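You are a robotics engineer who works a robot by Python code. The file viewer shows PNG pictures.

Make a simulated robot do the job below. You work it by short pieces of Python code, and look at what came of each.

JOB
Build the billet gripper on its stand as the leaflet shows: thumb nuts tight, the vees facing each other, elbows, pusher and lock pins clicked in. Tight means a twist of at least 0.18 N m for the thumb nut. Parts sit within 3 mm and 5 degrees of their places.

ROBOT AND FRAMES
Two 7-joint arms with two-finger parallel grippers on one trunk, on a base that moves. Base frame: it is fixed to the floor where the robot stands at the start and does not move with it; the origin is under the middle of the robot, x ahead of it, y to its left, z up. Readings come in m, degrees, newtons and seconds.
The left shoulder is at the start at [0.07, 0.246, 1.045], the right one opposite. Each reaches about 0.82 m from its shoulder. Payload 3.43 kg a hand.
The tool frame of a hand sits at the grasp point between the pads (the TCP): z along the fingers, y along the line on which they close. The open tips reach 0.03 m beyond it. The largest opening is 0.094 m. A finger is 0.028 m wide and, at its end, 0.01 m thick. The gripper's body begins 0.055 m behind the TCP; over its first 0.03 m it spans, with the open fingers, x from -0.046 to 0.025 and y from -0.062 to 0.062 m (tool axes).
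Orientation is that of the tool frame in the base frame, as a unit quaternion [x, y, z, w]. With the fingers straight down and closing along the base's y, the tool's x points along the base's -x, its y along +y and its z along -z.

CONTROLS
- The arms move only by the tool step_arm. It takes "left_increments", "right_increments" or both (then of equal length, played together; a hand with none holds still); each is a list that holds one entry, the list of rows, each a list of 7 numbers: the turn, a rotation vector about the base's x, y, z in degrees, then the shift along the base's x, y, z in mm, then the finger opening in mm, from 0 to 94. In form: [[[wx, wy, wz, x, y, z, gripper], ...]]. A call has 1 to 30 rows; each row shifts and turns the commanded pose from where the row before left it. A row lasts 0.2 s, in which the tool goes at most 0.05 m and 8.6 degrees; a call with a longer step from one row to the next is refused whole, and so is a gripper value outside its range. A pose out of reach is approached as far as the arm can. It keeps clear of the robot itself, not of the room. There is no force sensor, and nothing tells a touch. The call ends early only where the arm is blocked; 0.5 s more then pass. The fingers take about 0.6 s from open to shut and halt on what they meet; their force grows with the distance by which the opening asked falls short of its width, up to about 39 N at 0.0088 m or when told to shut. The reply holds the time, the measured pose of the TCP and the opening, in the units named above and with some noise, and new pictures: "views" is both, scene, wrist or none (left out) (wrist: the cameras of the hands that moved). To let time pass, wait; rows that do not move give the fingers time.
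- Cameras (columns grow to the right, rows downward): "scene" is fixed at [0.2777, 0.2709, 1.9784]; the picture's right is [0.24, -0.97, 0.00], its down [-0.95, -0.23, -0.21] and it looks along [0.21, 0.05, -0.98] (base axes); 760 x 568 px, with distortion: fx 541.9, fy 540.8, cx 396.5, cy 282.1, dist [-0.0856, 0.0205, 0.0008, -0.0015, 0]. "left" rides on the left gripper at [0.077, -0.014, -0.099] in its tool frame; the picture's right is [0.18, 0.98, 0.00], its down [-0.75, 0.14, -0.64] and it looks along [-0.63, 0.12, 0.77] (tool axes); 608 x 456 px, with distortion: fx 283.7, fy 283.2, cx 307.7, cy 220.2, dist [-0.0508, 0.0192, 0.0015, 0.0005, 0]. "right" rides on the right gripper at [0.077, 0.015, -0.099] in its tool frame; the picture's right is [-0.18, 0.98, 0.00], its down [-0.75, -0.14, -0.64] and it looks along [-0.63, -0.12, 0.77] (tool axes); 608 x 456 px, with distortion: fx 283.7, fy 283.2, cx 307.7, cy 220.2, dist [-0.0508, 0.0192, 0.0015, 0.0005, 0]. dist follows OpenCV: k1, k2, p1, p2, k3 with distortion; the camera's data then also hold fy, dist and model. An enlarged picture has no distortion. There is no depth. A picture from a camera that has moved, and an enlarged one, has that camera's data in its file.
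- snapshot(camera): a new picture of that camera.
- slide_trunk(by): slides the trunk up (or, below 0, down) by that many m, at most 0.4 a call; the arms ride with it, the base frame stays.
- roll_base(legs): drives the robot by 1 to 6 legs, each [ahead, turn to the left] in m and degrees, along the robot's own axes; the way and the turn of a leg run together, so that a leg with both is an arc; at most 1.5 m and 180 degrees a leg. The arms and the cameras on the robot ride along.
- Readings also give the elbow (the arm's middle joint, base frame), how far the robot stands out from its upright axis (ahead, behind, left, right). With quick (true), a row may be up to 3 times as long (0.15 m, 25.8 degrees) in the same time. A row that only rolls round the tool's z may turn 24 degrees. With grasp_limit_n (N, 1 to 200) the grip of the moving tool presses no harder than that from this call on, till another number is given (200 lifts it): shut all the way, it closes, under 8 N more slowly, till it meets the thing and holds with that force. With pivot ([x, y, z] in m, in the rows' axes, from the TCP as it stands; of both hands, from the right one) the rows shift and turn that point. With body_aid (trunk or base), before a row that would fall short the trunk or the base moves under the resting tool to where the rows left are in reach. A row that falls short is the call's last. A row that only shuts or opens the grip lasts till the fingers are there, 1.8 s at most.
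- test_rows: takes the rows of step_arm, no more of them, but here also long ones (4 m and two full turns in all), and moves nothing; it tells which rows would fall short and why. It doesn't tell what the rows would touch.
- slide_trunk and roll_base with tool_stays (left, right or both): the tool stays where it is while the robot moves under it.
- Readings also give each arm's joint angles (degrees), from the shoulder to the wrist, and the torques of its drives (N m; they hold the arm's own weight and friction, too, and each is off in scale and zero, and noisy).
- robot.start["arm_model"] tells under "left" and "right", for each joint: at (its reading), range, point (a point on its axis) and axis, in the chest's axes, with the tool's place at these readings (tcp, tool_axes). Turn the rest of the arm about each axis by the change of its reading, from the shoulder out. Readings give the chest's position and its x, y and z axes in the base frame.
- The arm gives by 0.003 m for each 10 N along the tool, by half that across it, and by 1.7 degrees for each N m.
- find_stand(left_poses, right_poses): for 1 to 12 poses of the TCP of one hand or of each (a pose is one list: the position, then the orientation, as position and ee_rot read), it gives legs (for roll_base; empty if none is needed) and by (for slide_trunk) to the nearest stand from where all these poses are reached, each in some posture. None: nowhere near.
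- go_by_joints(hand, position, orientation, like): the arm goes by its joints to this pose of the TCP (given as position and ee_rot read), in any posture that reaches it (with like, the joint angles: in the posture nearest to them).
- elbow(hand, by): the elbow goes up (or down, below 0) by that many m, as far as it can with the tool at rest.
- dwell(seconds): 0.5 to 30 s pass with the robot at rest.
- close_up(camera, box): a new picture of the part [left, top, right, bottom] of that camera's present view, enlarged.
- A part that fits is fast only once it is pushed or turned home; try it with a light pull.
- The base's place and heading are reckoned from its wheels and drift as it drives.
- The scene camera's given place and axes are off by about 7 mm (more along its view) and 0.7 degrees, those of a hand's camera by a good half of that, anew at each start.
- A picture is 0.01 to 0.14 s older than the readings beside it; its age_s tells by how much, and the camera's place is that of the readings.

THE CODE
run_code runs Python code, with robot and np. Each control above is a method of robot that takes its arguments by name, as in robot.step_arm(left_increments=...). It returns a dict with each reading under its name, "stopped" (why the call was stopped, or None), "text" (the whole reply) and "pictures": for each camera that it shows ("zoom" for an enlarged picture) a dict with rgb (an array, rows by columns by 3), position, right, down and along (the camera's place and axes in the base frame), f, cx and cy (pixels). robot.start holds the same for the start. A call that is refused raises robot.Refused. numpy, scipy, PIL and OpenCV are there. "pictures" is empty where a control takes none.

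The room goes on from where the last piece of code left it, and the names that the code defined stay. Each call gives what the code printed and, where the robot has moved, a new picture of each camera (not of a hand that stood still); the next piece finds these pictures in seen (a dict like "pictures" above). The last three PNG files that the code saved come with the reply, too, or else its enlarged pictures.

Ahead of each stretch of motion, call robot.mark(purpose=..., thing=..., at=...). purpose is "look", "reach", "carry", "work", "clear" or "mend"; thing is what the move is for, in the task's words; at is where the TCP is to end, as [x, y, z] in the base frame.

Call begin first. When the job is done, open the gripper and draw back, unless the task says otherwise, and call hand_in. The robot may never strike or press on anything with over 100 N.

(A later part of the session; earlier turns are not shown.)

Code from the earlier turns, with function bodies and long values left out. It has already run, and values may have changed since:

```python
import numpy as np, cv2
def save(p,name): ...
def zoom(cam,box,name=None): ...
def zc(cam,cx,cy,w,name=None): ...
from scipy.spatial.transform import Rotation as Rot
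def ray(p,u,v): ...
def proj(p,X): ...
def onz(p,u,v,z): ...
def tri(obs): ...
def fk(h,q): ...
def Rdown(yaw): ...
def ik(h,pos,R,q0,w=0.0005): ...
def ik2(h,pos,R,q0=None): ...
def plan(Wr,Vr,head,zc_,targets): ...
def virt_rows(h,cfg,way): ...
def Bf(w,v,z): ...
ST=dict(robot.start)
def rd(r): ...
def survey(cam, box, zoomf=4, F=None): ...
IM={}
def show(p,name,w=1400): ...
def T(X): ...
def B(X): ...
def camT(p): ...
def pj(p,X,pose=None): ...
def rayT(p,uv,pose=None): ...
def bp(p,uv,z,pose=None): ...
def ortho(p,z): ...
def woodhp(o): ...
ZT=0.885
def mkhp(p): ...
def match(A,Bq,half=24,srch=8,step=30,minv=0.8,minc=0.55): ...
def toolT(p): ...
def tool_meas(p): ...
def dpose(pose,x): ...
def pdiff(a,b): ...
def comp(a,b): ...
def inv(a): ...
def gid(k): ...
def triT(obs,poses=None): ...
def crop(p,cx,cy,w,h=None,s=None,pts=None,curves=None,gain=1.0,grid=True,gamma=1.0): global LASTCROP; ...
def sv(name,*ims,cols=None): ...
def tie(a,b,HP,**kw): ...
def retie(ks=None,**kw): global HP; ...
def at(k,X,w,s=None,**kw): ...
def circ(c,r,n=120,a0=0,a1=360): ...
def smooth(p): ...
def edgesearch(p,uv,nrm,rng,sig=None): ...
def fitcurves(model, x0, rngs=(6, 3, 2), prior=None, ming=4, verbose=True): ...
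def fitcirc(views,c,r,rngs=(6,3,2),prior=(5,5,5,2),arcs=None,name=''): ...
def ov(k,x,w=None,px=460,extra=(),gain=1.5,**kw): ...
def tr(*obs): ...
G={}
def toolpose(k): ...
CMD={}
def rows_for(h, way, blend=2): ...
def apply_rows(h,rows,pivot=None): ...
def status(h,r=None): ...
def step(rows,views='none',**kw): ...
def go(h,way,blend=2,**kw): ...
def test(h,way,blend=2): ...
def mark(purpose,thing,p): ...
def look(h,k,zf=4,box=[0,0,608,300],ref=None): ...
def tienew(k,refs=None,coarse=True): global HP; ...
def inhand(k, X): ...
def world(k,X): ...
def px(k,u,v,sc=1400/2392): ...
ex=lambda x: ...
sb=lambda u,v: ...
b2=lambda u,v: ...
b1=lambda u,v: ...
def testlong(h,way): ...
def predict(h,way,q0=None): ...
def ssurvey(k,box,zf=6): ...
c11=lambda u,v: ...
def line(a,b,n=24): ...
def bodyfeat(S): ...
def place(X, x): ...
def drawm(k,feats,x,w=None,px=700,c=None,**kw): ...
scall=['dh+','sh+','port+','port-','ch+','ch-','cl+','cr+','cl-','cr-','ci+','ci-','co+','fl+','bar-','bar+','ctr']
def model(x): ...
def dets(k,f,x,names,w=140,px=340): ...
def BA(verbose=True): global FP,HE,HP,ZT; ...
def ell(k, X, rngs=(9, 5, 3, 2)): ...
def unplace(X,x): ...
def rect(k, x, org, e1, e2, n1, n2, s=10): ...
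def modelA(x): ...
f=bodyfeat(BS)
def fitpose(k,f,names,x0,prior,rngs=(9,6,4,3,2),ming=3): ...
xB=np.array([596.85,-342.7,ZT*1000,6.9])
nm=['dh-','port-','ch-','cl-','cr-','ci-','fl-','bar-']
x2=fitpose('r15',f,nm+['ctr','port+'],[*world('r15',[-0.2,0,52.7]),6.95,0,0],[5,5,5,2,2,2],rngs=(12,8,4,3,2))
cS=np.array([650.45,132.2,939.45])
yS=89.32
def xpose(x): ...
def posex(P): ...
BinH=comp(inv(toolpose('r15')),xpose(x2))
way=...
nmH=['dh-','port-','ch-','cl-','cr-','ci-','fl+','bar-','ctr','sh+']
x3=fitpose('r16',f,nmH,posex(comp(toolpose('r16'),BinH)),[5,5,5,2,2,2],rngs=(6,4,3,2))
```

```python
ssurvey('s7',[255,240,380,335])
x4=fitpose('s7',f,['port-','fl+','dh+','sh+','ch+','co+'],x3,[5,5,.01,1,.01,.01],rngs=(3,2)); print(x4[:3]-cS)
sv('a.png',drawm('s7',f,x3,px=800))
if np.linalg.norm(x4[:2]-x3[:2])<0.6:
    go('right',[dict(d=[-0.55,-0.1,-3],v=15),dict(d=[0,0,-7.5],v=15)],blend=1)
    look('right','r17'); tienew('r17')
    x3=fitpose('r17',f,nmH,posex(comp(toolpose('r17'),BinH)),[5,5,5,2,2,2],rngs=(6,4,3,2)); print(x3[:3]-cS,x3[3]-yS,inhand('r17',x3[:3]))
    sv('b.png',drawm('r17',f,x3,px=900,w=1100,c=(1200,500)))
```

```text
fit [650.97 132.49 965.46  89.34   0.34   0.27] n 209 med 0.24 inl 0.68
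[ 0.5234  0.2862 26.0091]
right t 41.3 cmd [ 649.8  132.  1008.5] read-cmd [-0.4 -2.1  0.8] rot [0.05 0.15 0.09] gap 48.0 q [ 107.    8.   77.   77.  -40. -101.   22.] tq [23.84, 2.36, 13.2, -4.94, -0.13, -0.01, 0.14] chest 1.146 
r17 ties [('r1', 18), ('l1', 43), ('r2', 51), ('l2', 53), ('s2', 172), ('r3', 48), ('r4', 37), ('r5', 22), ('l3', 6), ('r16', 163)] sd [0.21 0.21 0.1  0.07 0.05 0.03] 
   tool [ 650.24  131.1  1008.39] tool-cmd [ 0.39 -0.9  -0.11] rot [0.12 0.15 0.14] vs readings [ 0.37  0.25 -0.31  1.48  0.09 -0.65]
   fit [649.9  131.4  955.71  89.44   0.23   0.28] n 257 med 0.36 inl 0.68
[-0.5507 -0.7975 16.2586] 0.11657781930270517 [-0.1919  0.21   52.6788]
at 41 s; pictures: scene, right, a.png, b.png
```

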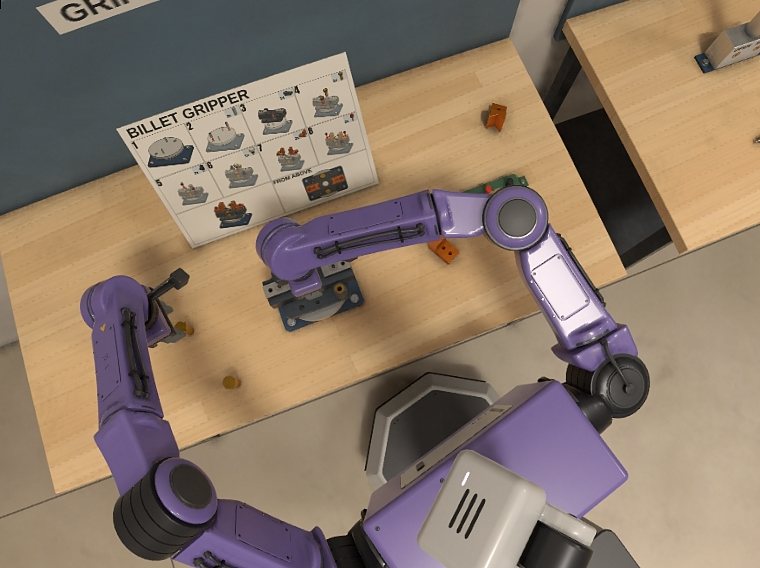

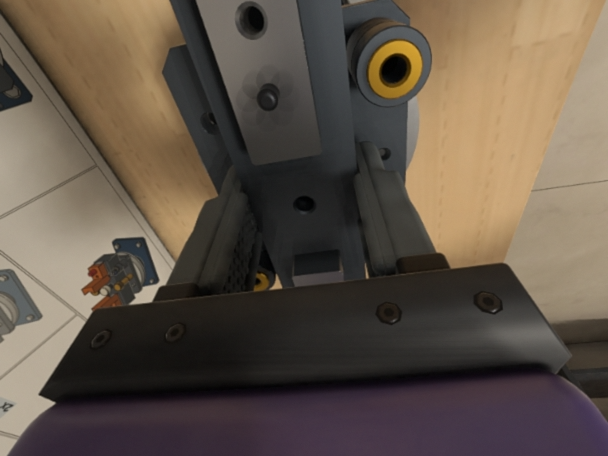

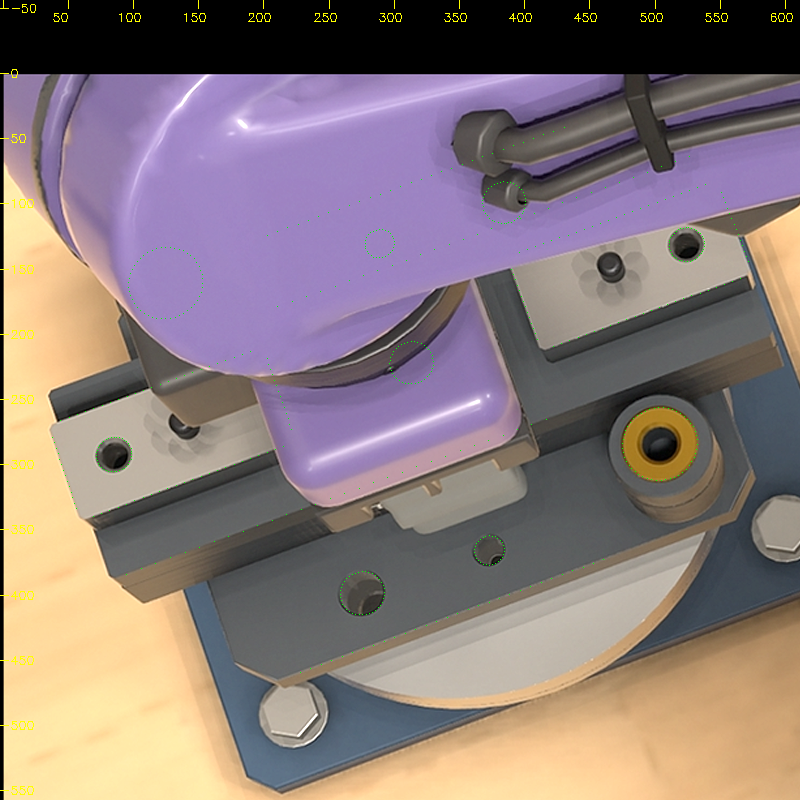

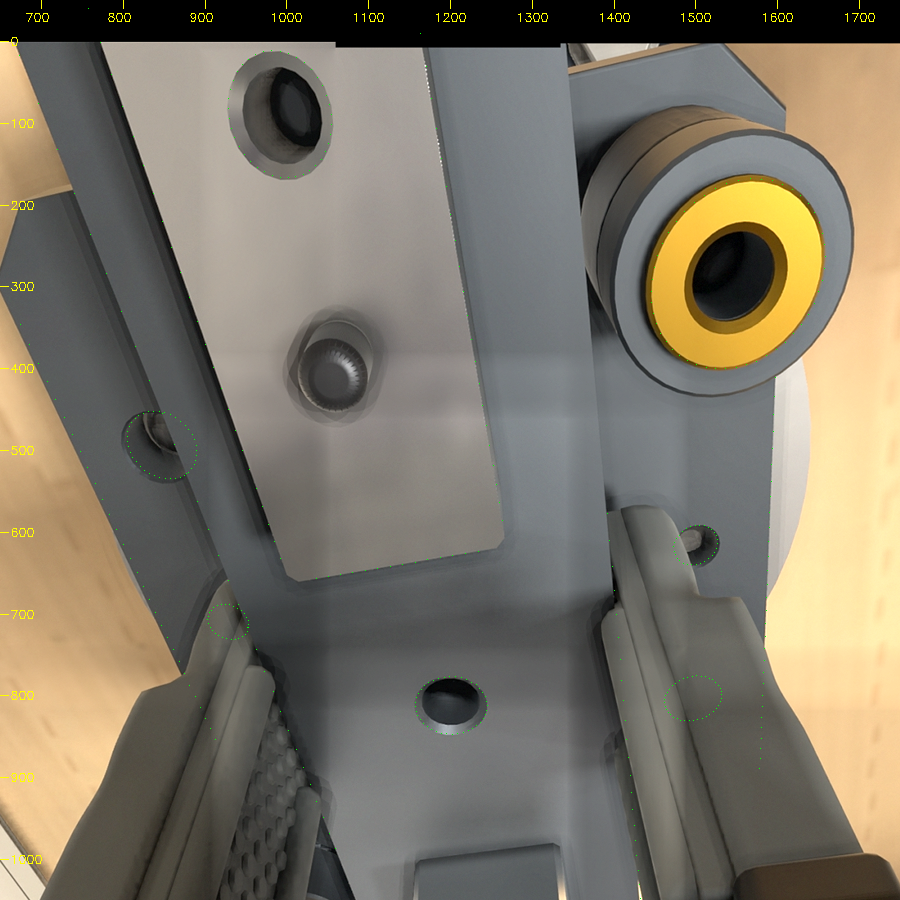

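```python
go('right',[dict(d=[0.35,0.6,-3],v=15),dict(d=[0,0,-14.6],v=20)],blend=1)
look('right','r18'); tienew('r18')
x3=fitpose('r18',f,nmH,posex(comp(toolpose('r18'),BinH)),[5,5,5,2,2,2],rngs=(6,4,3,2)); print(x3[:3]-cS,x3[3]-yS,inhand('r18',x3[:3]))
sv('b.png',drawm('r18',f,x3,px=900,w=1100,c=(1200,500)))
```

```text
right t 42.9 cmd [650.2 132.6 990.9] read-cmd [0.  0.9 2.6] rot [-0.05  0.1   0.2 ] gap 48.0 q [ 105.    8.   77.   77.  -42. -100.   22.] tq [23.81, 1.94, 13.18, -4.9, 0.05, -0.02, 0.12] chest 1.144 
r18 ties [('r1', 19), ('l1', 45), ('r2', 47), ('l2', 55), ('s2', 164), ('r3', 51), ('r4', 41), ('r5', 23), ('r16', 149), ('r17', 158)] sd [0.19 0.18 0.1  0.06 0.04 0.02] 
   tool [650.46 131.83 992.24] tool-cmd [ 0.26 -0.77  1.34] rot [-0.03  0.08  0.16] vs readings [ 0.84  0.23 -1.12  0.65 -0.88 -0.64]
   fit [650.17 132.08 939.58  89.48   0.14   0.21] n 259 med 0.48 inl 0.64
[-0.2752 -0.1215  0.1339] 0.1643614152435191 [-0.2743  0.215  52.6542]
at 43 s; pictures: scene, right, b.png
```

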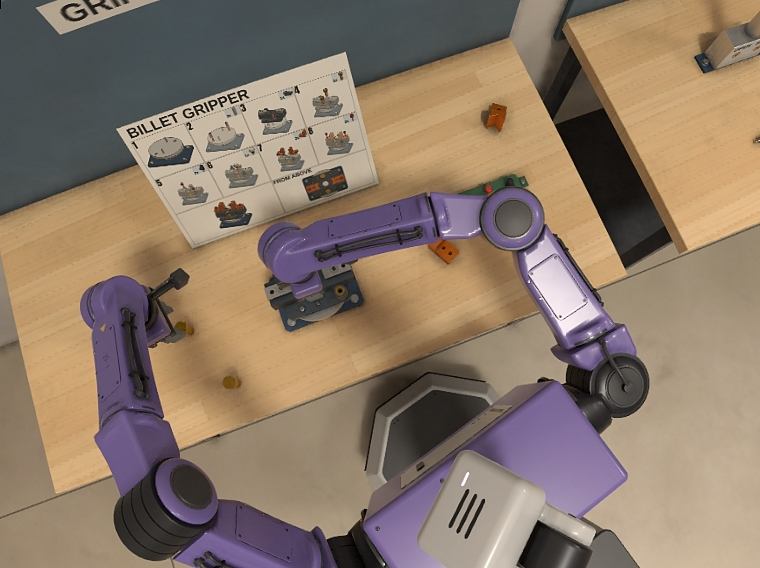

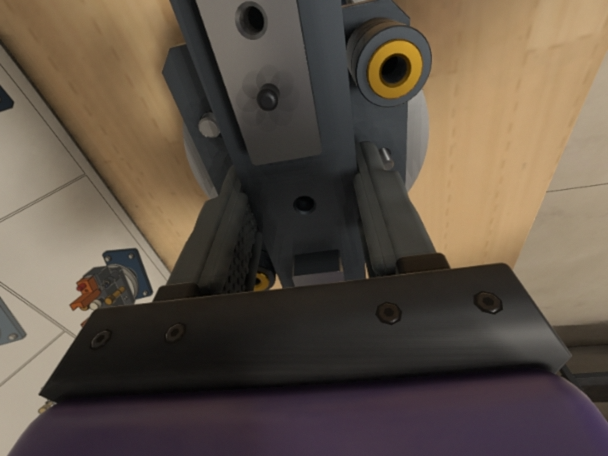

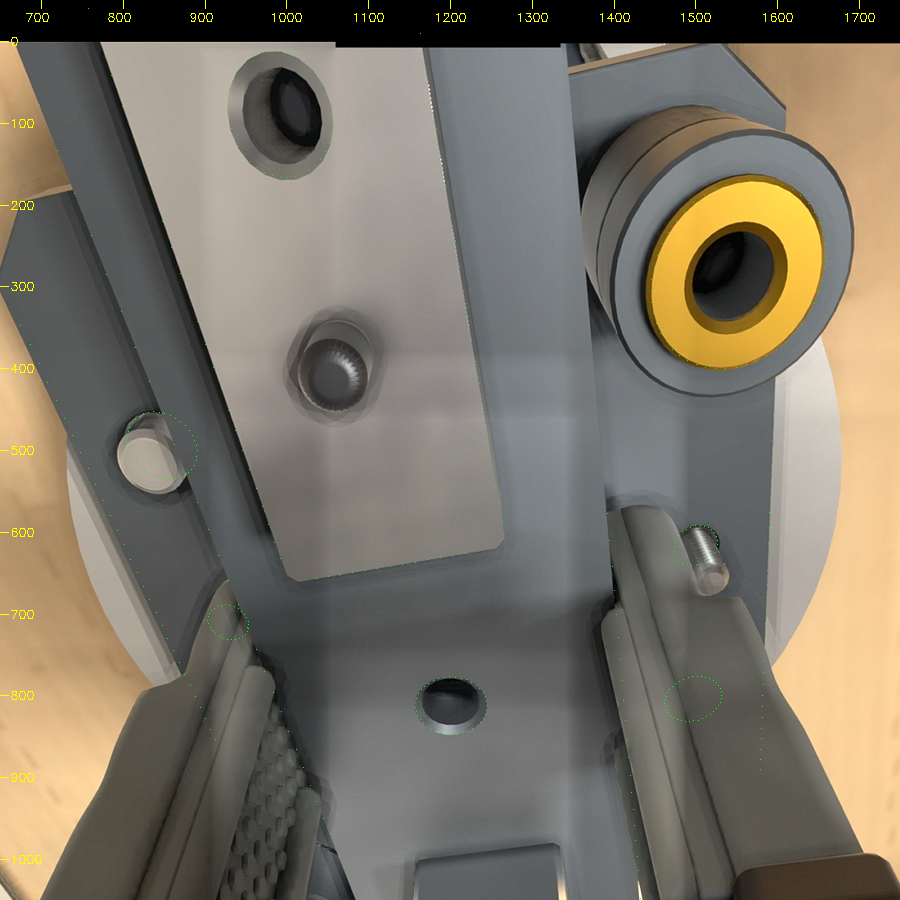

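```python
G['nA']=fitcirc(['l1','l2','s0_n2','l3'],G['nA'][:3]+[0.4,0,-1],12.6,rngs=(5,3,2.5),name='nA')
G['nB']=fitcirc(['l1','l2','s0_n2','l3'],G['nB'][:3]+[0.4,0,-1],12.6,rngs=(5,3,2.5),name='nB')
G['nAb']=fitcurves(lambda x:[(IM[k],None,circ([x[0],x[1],ZT*1000+0.5],x[2],40,a-80,a+80)*1e-3) for k,a in [('l1',190),('l2',200),('l3',275),('s0_n2',230)]],[*G['nA'][:2],8.5],rngs=(4,3,2))
print(toolpose('l3')[1]*1000,CMD['left']['p'])
ex=lambda x:[[*x[:2],ZT*1000+.5,8.5],[*x[:2],x[2]-11,x[3]]]
sv('a.png',ov('l3',G['nA'],350,extra=ex(G['nA']),px=700),ov('l3',G['nB'],400,extra=ex(G['nB']),px=700))
e1=[717.4,-128.5,922]; e2=[715.2,-328.5,922]
sv('b.png',*[at(k,np.array(e1)*1e-3,w,s=450/w,gain=2.5,gamma=0.8) for k,w in [('r1',150),('r3',260),('r7',400),('r5',260),('s3_rack',110),('r13',220)]],cols=3)
```

```text
nA   fit [668.86 403.34 931.02  12.61] n 235 med 0.46 inl 0.74
nB   fit [532.77 346.05 931.35  12.63] n 177 med 0.6 inl 0.6
   fit [668.78 403.19   8.43] n 157 med 0.29 inl 0.91
[ 667.6191  402.8319 1000.5184] [ 668.5  403.3 1000. ]
at 43 s; pictures: a.png, b.png
```

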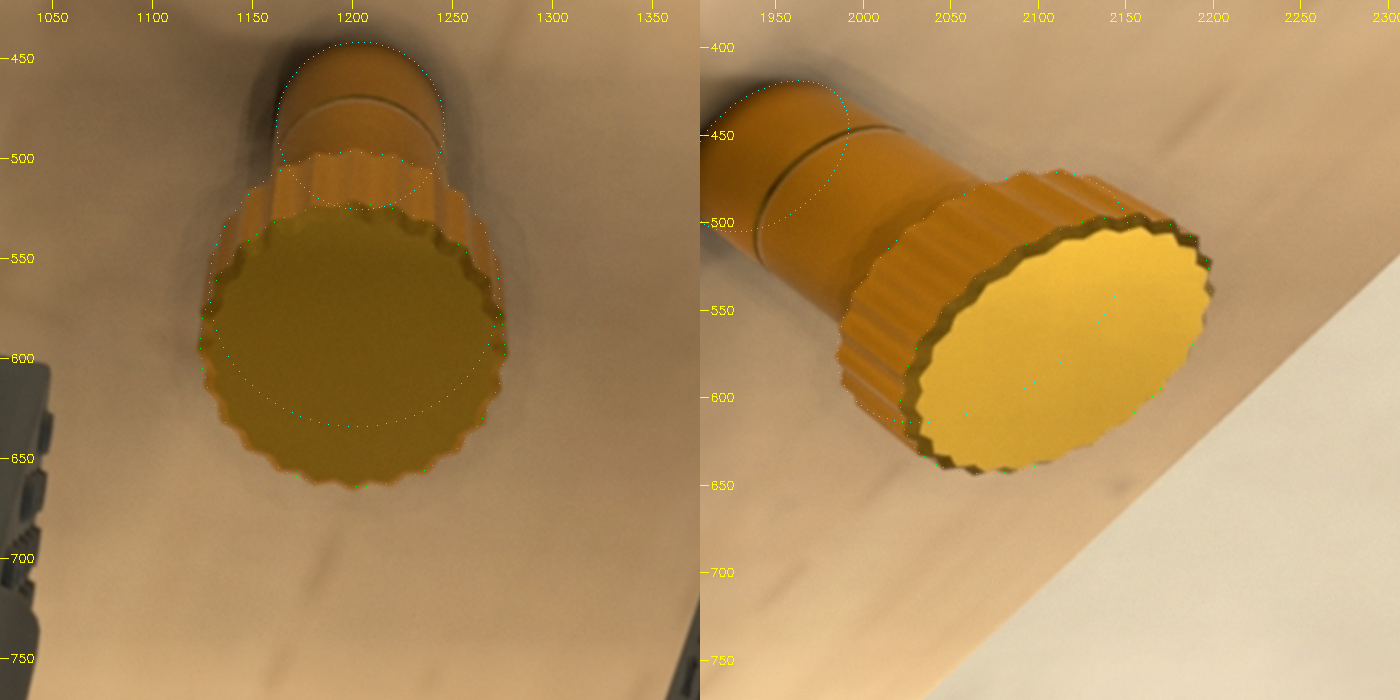

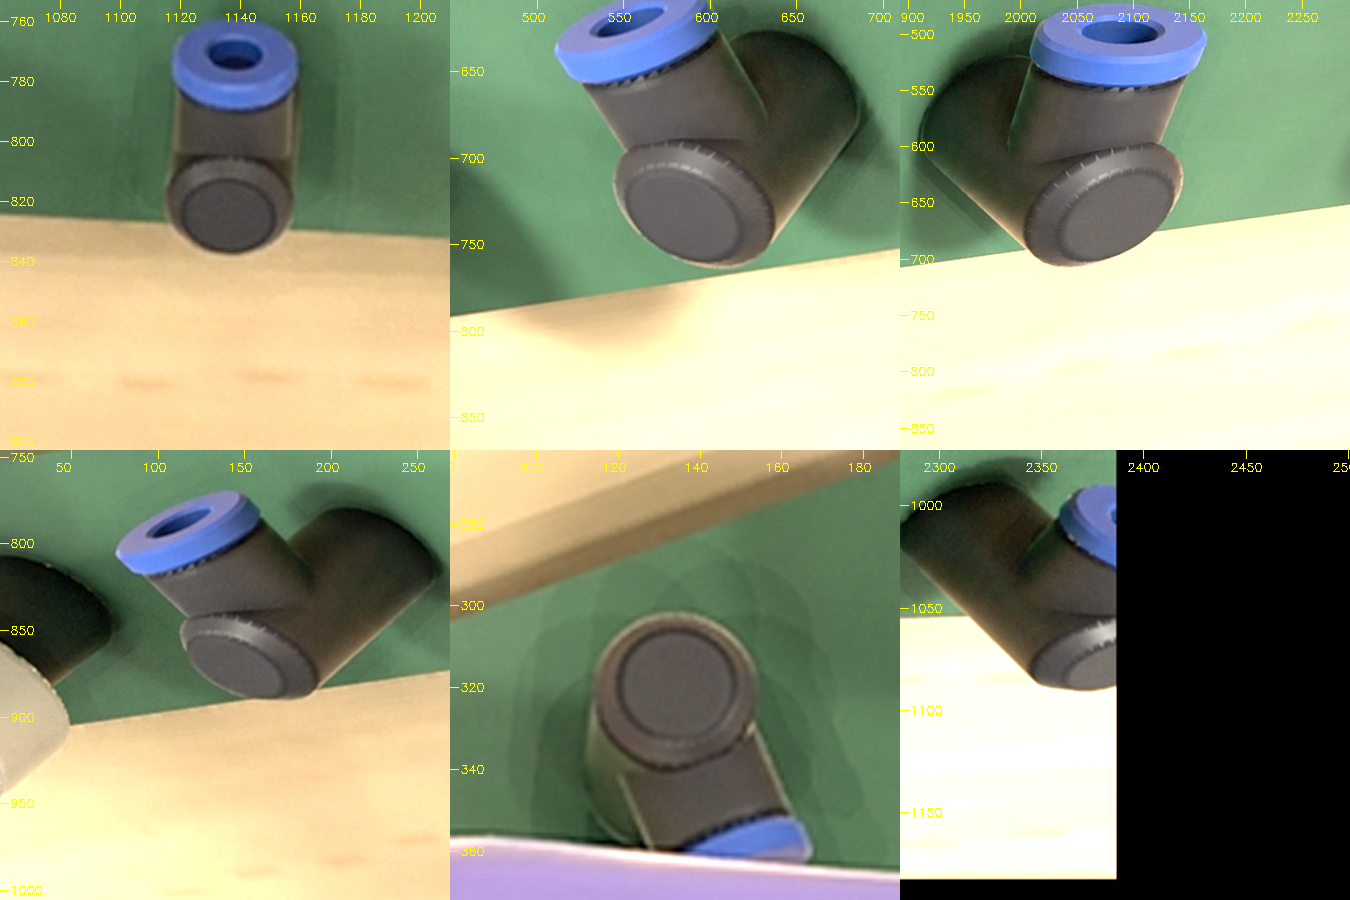

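```python
mark('clear','gripper body',[650.2,132.6,1050])
step({'right':[[0,0,0,0,0,0,53]]})
wr=[dict(d=[0,0,58],v=110),dict(p=[700,-60,1050],yaw=25,g=36,v=170),dict(p=[717.9,-128.5,985],yaw=-0.65,g=28,v=130)]
wl=[dict(t=1.6),dict(p=[669.4,403.6,950],v=60,g=38)]
test('right',wr)
mark('reach','first thumb nut',[668.8,403.3,950.5])
step({'right':rows_for('right',wr),'left':rows_for('left',wl)})
look('left','l4'); tienew('l4')
look('right','r19'); tienew('r19')
x=fitcirc(['l4'],G['nA'][:3],12.61,rngs=(6,3,2.5),prior=(5,5,.01,.01)); print(inhand('l4',x[:3]),inhand('l4',G['nA'][:3]))
sv('a.png',ov('l4',G['nA'],450,extra=ex(G['nA']),px=700))
ssurvey('s8',[255,235,380,330]); xS=fitpose('s8',f,scall,[*cS,yS],[5,5,.01,2],rngs=(4,3,2)); print(xS[:3]-cS,xS[3]); sv('b.png',drawm('s8',f,xS,px=800))
```

```text
right t 44.4 cmd [650.2 132.6 990.9] read-cmd [ 0.7 -0.6  0.9] rot [-0.05  0.1   0.2 ] gap 52.8 q [ 105.    7.   77.   76.  -42. -100.   22.] tq [17.84, 0.98, 8.75, -3.78, -0.17, 0.03, 0.1] chest 1.1448 
17 every row is in reach
right t 48.6 cmd [ 717.9 -128.5  985. ] read-cmd [-1.1 -2.  -0.3] rot [ 0.03  0.11 -0.3 ] gap 28.0 q [125.  46.  51. 101. -42. -89.  85.] tq [15.43, -3.01, 8.61, -4.38, -0.04, -0.04, 0.2] chest 1.1449 
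left t 48.6 cmd [669.4 403.6 950. ] read-cmd [-0.6 -0.1  0.5] rot [-0.03 -0.16 -0.1 ] gap 38.9 q [131.  16.   9.  77.  -3. -65. 110.] tq [17.61, -0.98, 1.48, -7.12, 0.27, -0.03, 0.15] chest 1.1449 
l4 ties [('l1', 178), ('r2', 59), ('l2', 200), ('s2', 113), ('r9', 54), ('l3', 268), ('r10', 16)] sd [0.19 0.11 0.1  0.03 0.04 0.03] 
   tool [669.22 402.77 950.76] tool-cmd [-0.18 -0.83  0.76] rot [ 0.04 -0.02 -0.2 ] vs readings [ 0.37  1.95 -0.59 -0.36 -0.68  0.09]
r19 ties [('r1', 170), ('l1', 38), ('r2', 193), ('l2', 64), ('s2', 166), ('r3', 100), ('r4', 63), ('r5', 72), ('r6', 15), ('r7', 87), ('r8', 29), ('r9', 28), ('s3_rack', 29), ('s4_body', 12), ('r12', 28), ('r13', 27), ('r14', 14), ('r15', 33), ('r16', 13), ('r17', 15), ('r18', 17)] sd [0.07 0.17 0.05 0.04 0.03 0.03] 
   tool [ 716.76 -130.27  984.92] tool-cmd [-1.14 -1.77 -0.08] rot [ 0.04  0.11 -0.23] vs readings [ 0.34 -0.61  0.44  0.5  -0.33  0.34]
   fit [668.79 403.31 931.02  12.61] n 56 med 0.81 inl 0.43
[-0.5981  0.3431 19.7459] [-0.6066  0.2698 19.7459]
   fit [650.48 132.14 939.45  89.48] n 518 med 0.15 inl 0.85
[ 0.0298 -0.0569 -0.    ] 89.48461582782211
at 49 s; pictures: scene, right, left, a.png, b.png
```

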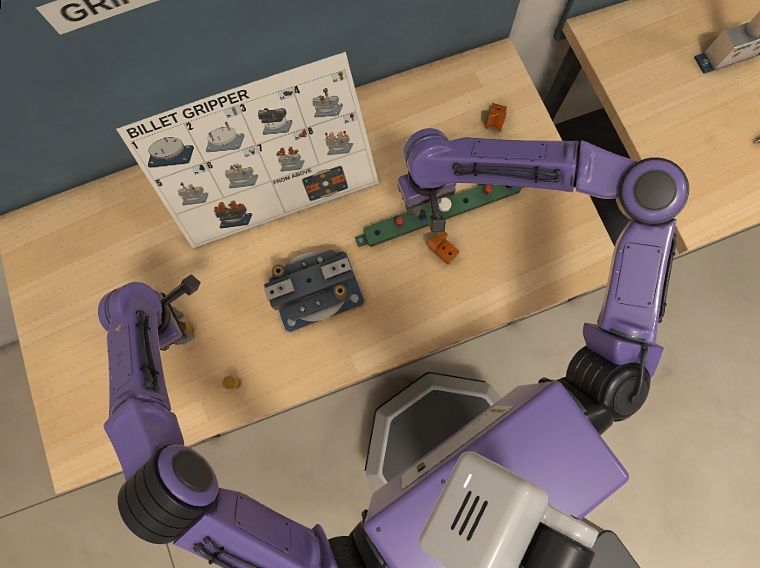

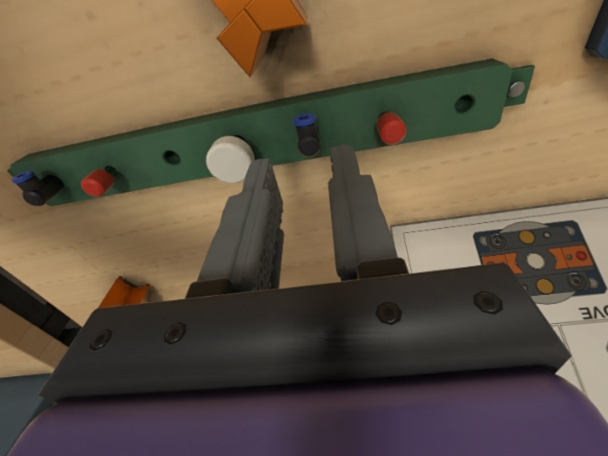

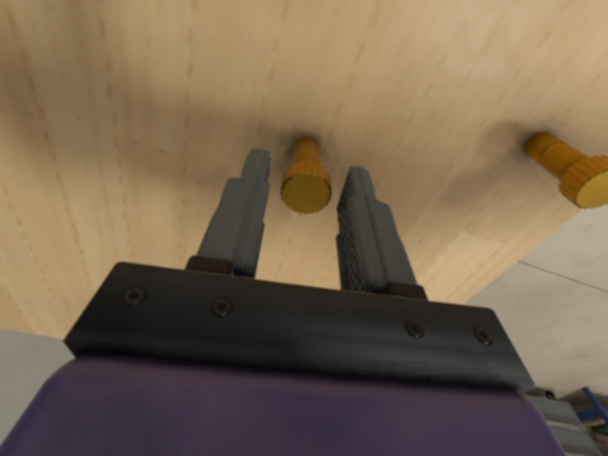

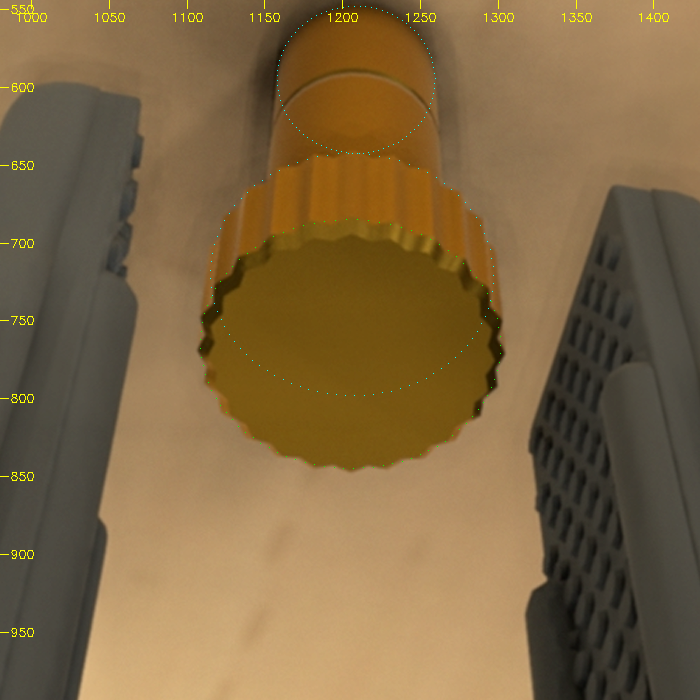

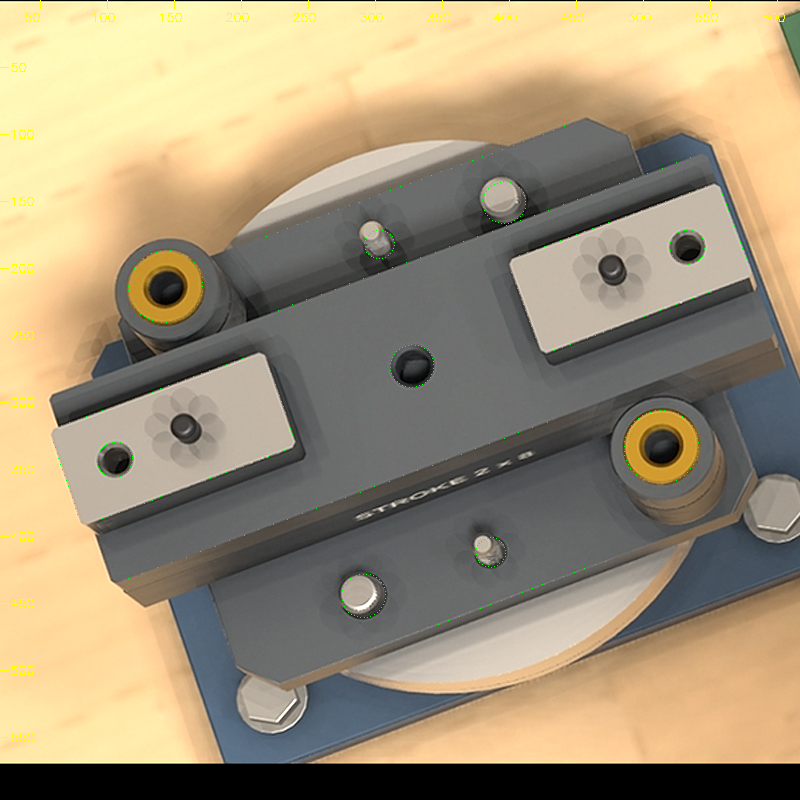

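```python
sF=cS+40.9*np.array([np.cos(np.radians(-.68)),np.sin(np.radians(-.68)),0]); sN=2*cS-sF
for nm_,s_ in [('sF',sF),('sN',sN)]:
    o=fitcirc(['s8','s4_stand'],s_+[0,0,22],2.0,rngs=(2,1.5),prior=(2,2,.01,1),name=nm_); print(s_)
go('left',[dict(d=[-0.3,0.5,-0.3],t=0.2,g=34)],blend=0)
step({'left':[[0,0,0,0,0,0,0]]},grasp_limit_n=24)
look('left','l5'); tienew('l5')
def nutfeat(): return {'top':circ([0,0,51.5],12.61,90),'low':circ([0,0,40.5],12.61,40,180-60,180+60),'bot':circ([0,0,0.5],8.45,40,180-75,180+75)}
NF=nutfeat()
yw=100
x5=fitpose('l5',NF,['top','bot'],[668.8,403.3,ZT*1000,yw,0,0],[3,3,.01,.01,1,1],rngs=(6,3,2.5)); print(inhand('l5',x5[:3]),inhand('l5',place([0,0,52],x5)))
sv('a.png',drawm('l5',NF,x5,w=450,px=700))
for yw2 in (120,130,140):
    testlong('left',[dict(d=[0,0,130]),dict(p=[691.3,131.7,1085],yaw=yw2),dict(p=[691.3,131.7,1030]),dict(turn=-160),dict(turn=-160)])
```

```text
sF   fit [691.99 131.95 961.45   2.01] n 109 med 0.11 inl 0.87
[691.3471 131.7146 939.45  ]
sN   fit [609.85 132.89 961.45   1.96] n 124 med 0.04 inl 1.0
[609.5529 132.6854 939.45  ]
left t 49.2 cmd [669.1 404.1 949.7] read-cmd [-0.1 -0.4  0.5] rot [-0.03 -0.16 -0.1 ] gap 33.7 q [131.  16.   9.  77.  -3. -65. 110.] tq [16.96, -1.05, 1.53, -7.4, 0.28, -0.03, 0.15] chest 1.1449 
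left t 50.0 cmd [669.1 404.1 949.7] read-cmd [-0.2 -0.9  0.1] rot [ 0.   0.  -0.1] gap 24.3 q [131.  16.   9.  77.  -3. -65. 110.] tq [17.34, -1.53, 1.27, -6.67, 0.25, 0.0, 0.15] chest 1.1449 
l5 ties [('l1', 181), ('r2', 60), ('l2', 215), ('s2', 131), ('r9', 71), ('l3', 273), ('r10', 26), ('l4', 293)] sd [0.15 0.09 0.08 0.03 0.03 0.02] 
   tool [669.07 402.87 950.21] tool-cmd [-0.03 -1.23  0.51] rot [-0.01  0.03 -0.19] vs readings [-0.65  1.05 -0.32 -0.43 -0.4   0.14]
   fit [669.06 403.38 879.48 100.    -0.14  -0.5 ] n 116 med 0.32 inl 0.63
[-0.5115 -0.12   70.7357] [-0.7044  0.3343 18.738 ]
every row is in reach
every row is in reach
left hand would fall short: row 2, 3 (row 2: the arm would meet the robot's body; short by 0.004 m and 1.0 degrees; another posture of the arm reaches the last pose; with body_aid the robot looks for a place from which the rows are in reach)
at 50 s; pictures: scene, left, a.png
```

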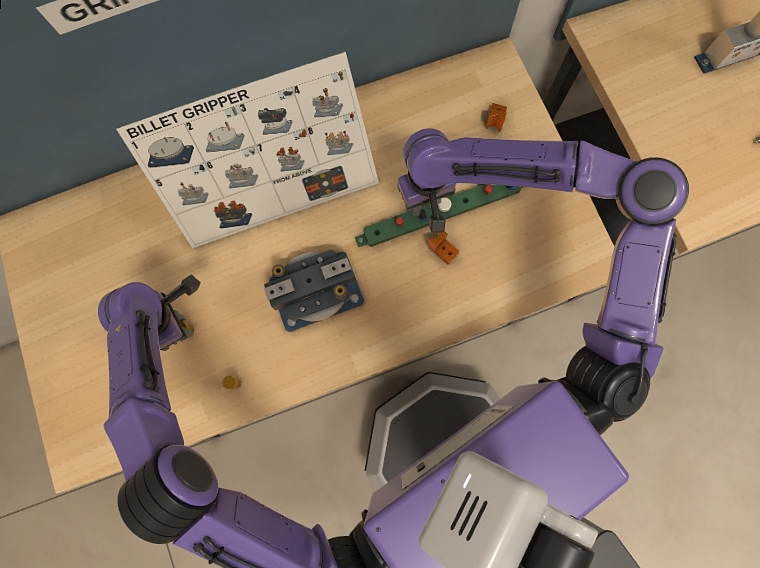

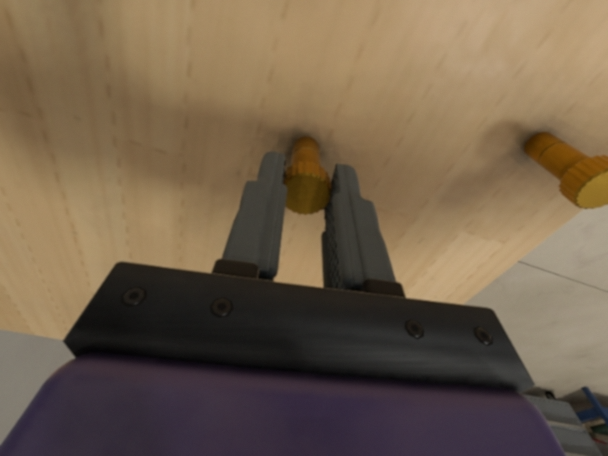

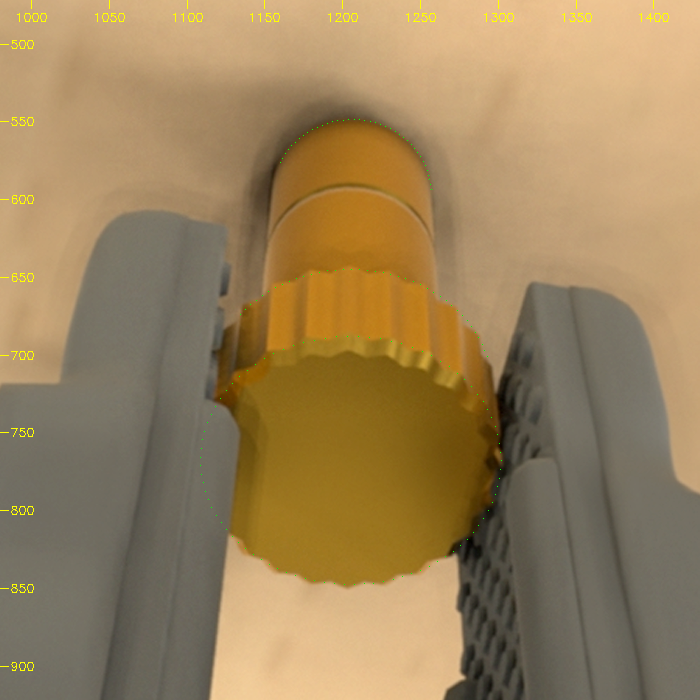

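```python
NinH=comp(inv(toolpose('l5')),xpose(x5))
sF=np.array([691.37,131.8,963.4]); sN=np.array([609.45,132.75,963.4])
def tcp_for(target,yaw,inh): return np.asarray(target,float)-Rdown(yaw)@np.asarray(inh,float)
pT=tcp_for(sF+[0,0,3.5],122,[-0.5,-0.1,70.7]); print(pT)
way=[dict(d=[0,0,25],v=80),dict(p=[680,290,1082],yaw=110,v=190),dict(p=[pT[0],pT[1]+6,1090],yaw=122,v=170),dict(p=[pT[0],pT[1],1072],v=70),dict(p=pT,v=55)]
test('left',way)
mark('carry','first thumb nut',pT-[0,0,6])
go('left',way)
look('left','l6'); tienew('l6')
x6=posex(comp(toolpose('l6'),NinH)); print(x6[:3]-sF)
xb=fitpose('l6',f,['dh-','port+','fl-','cr-','cr+','ch+','ctr','ci+','bar-'],xS,[5,5,5,.5,.01,.01][:4],rngs=(4,3,2)); print(xb-xS)
sv('a.png',drawm('l6',NF,x6,w=500,px=700),drawm('l6',f,xS,px=900))
```

```text
[ 691.5502  131.323  1037.6   ]
17 every row is in reach
left t 53.8 cmd [ 691.6  131.3 1037.6] read-cmd [-0.8 -0.5  0. ] rot [ 0.25  0.24 -0.31] gap 24.1 q [141. -15.  20.  74.  19. -76. 155.] tq [15.77, 6.0, -0.91, -8.27, 0.19, 0.05, 0.11] chest 1.1452 
l6 ties [('r1', 103), ('l1', 229), ('r2', 220), ('l2', 258), ('s2', 253), ('r3', 22), ('r4', 7), ('r5', 111), ('r6', 75), ('r9', 197), ('l3', 169), ('r10', 74), ('s4_stand', 24), ('r16', 52), ('r17', 53), ('r18', 53), ('l4', 130), ('l5', 131)] sd [0.08 0.12 0.04 0.04 0.02 0.03] 
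   tool [ 691.09  130.38 1037.96] tool-cmd [-0.46 -0.94  0.36] rot [ 0.25  0.19 -0.25] vs readings [-0.32 -1.02  1.18  0.09 -0.59 -0.06]
[-0.6812 -0.6091  3.8234]
   fit [650.37 132.06 939.3   89.48] n 172 med 0.22 inl 0.84
[-0.1103 -0.0876 -0.1526 -0.0031]
at 54 s; pictures: scene, left, a.png
```

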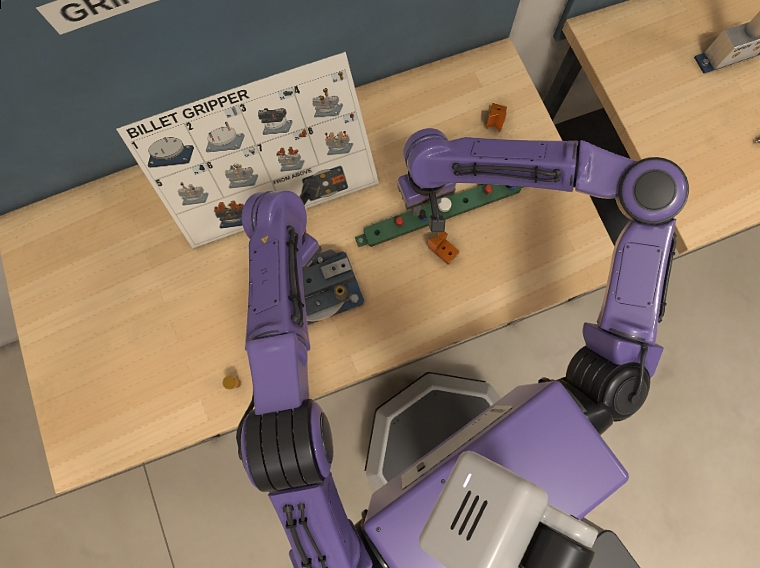

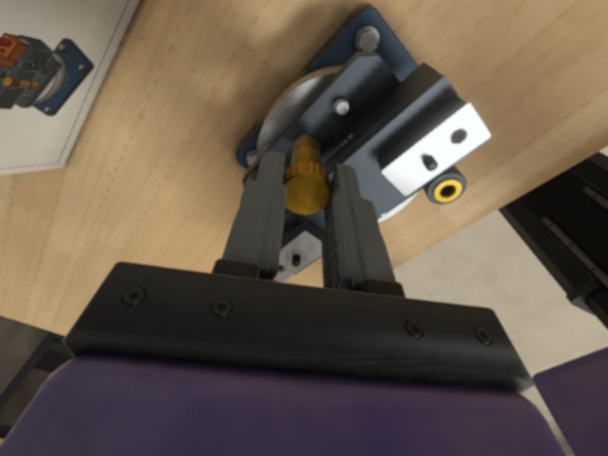

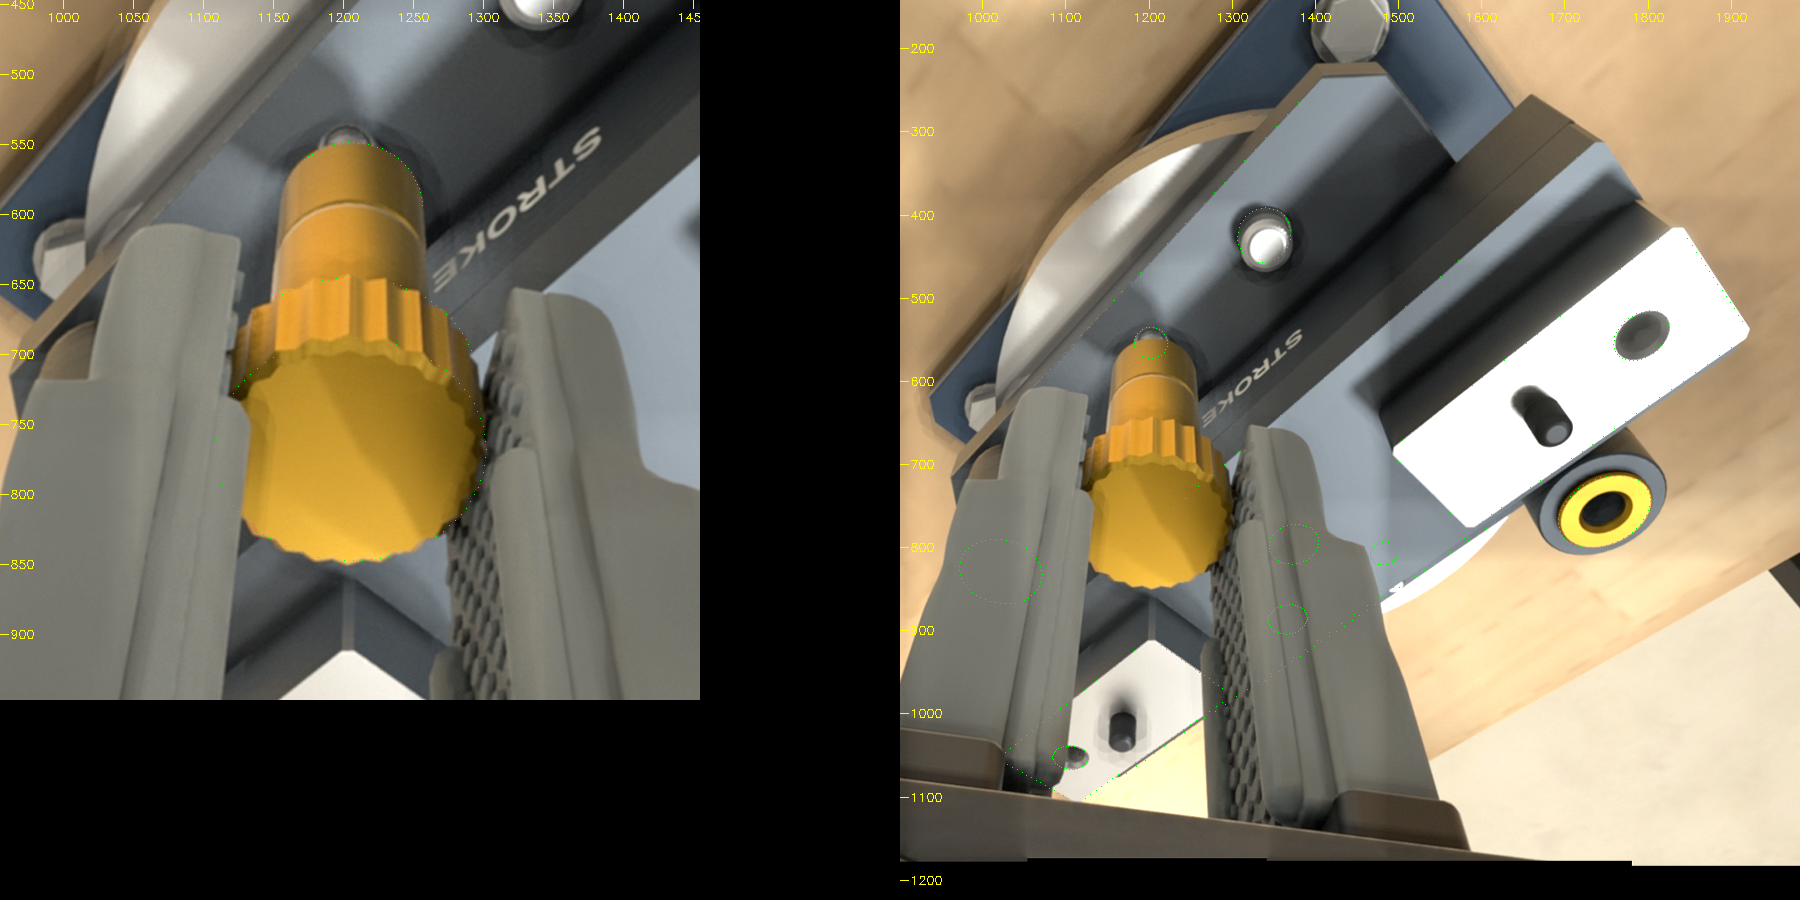

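```python
def nutstate(k,stud,draw=True):
    xh=posex(comp(toolpose(k),NinH))
    # nut is taken as upright on the stud: only its height and small lateral offset are fitted
    x=fitcurves(lambda x:[(IM[k],None,place(NF[n],[x[0],x[1],x[2],xh[3]])*1e-3) for n in ('top','low','bot')],xh[:3],rngs=(8,5,3,2.5),prior=[1,1,5])
    print('  nut by hand',(xh[:3]-stud).round(2),'by picture',(x-stud).round(2),'gap to flange',round(x[2]-(cS[2]+11.25),2),'in hand',inhand(k,x).round(2))
    return np.r_[x,xh[3]]
go('left',[dict(d=[0.65,0.6,-2.5],v=12),dict(d=[0,0,-5],v=12)],blend=1)
look('left','l7'); tienew('l7'); x=nutstate('l7',sF)
sv('a.png',drawm('l7',NF,x,w=500,px=700))
```

```text
left t 55.5 cmd [ 692.2  131.9 1030.1] read-cmd [-0.1  0.2 -1.3] rot [ 0.25  0.24 -0.31] gap 24.1 q [140. -15.  20.  75.  19. -75. 155.] tq [15.8, 5.85, -0.96, -8.56, 0.28, -0.13, 0.17] chest 1.1452 
l7 ties [('r1', 97), ('l1', 221), ('r2', 217), ('l2', 250), ('s2', 235), ('r3', 21), ('r4', 7), ('r5', 109), ('r6', 74), ('r9', 195), ('l3', 147), ('r10', 72), ('s4_stand', 22), ('r16', 49), ('r17', 51), ('r18', 50), ('l4', 129), ('l5', 129), ('l6', 463)] sd [0.07 0.11 0.03 0.03 0.02 0.02] 
   tool [ 691.7   131.5  1029.73] tool-cmd [-0.5  -0.42 -0.37] rot [ 0.27  0.19 -0.28] vs readings [ 0.08 -0.68  0.94 -0.18 -0.77  0.59]
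   fit [691.6  132.07 959.65] n 148 med 0.48 inl 0.6
  nut by hand [-0.07  0.53 -4.4 ] by picture [ 0.23  0.27 -3.75] gap to flange 8.95 in hand [-0.14 -0.23 70.08]
at 55 s; pictures: scene, left, a.png
```

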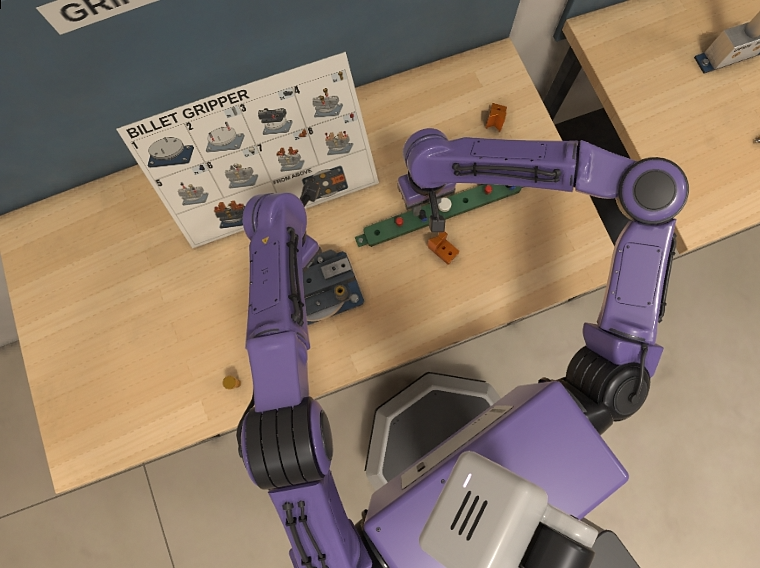

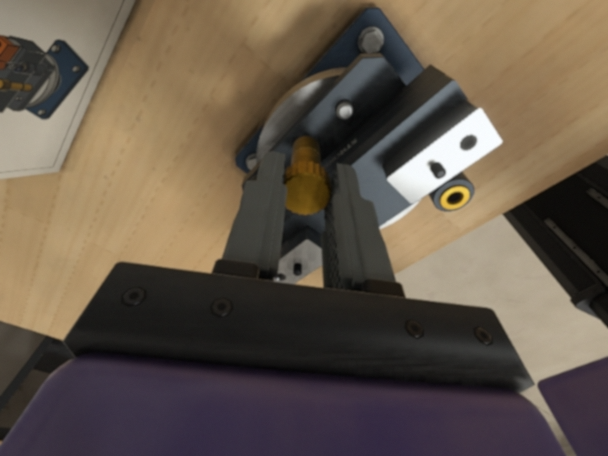

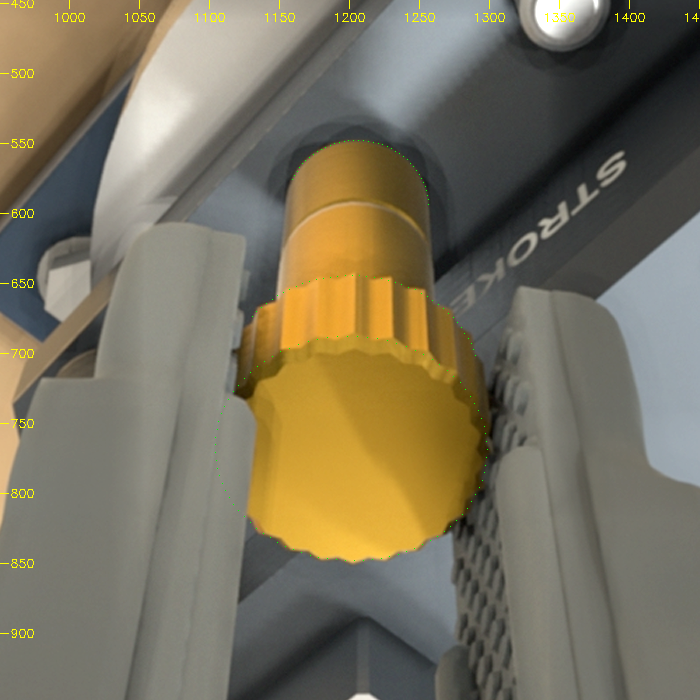

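```python
tq0=np.array(ST['left_joint torques'])
for i in range(2):
    go('left',[dict(d=[0,-0.1,-3.2],v=10)],blend=0)
    dq=np.array(ST['left_joint torques'])-tq0; print(dq.round(2))
    if dq[0]<-1.8: break
look('left','l8'); tienew('l8'); x=nutstate('l8',sF)
sv('a.png',drawm('l8',NF,x,w=500,px=700))
```

```text
left t 56.2 cmd [ 692.2  131.8 1026.9] read-cmd [-0.7  0.3 -1.7] rot [ 0.25  0.24 -0.43] gap 24.2 q [140. -15.  20.  75.  19. -75. 154.] tq [15.93, 6.96, -1.06, -9.08, 0.25, 0.07, 0.15] chest 1.1452 
[ 0.13  1.11 -0.1  -0.52 -0.03  0.2  -0.02]
left t 56.8 cmd [ 692.2  131.7 1023.7] read-cmd [-0.7  0.4  1.5] rot [ 0.25  0.24 -0.43] gap 24.4 q [140. -15.  20.  74.  19. -75. 154.] tq [13.57, 5.39, -1.03, -7.48, 0.2, 0.03, 0.21] chest 1.1453 
[-2.23 -0.46 -0.07  1.08 -0.08  0.16  0.04]
l8 ties [('r1', 90), ('l1', 227), ('r2', 212), ('l2', 256), ('s2', 233), ('r3', 20), ('r4', 7), ('r5', 113), ('r6', 76), ('r9', 195), ('l3', 150), ('r10', 68), ('s4_stand', 23), ('r16', 47), ('r17', 51), ('r18', 50), ('l4', 128), ('l5', 128), ('l6', 438), ('l7', 447)] sd [0.07 0.1  0.03 0.03 0.02 0.02] 
   tool [ 691.74  131.16 1026.28] tool-cmd [-0.46 -0.56  2.58] rot [ 0.24  0.26 -0.29] vs readings [ 0.07  0.1   0.94  0.11 -0.69  0.65]
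   fit [691.69 131.42 956.35] n 149 med 0.45 inl 0.58
  nut by hand [-0.11  0.15 -7.85] by picture [ 0.32 -0.38 -7.05] gap to flange 5.65 in hand [ 0.17 -0.21 69.93]
at 57 s; pictures: scene, left, a.png
```

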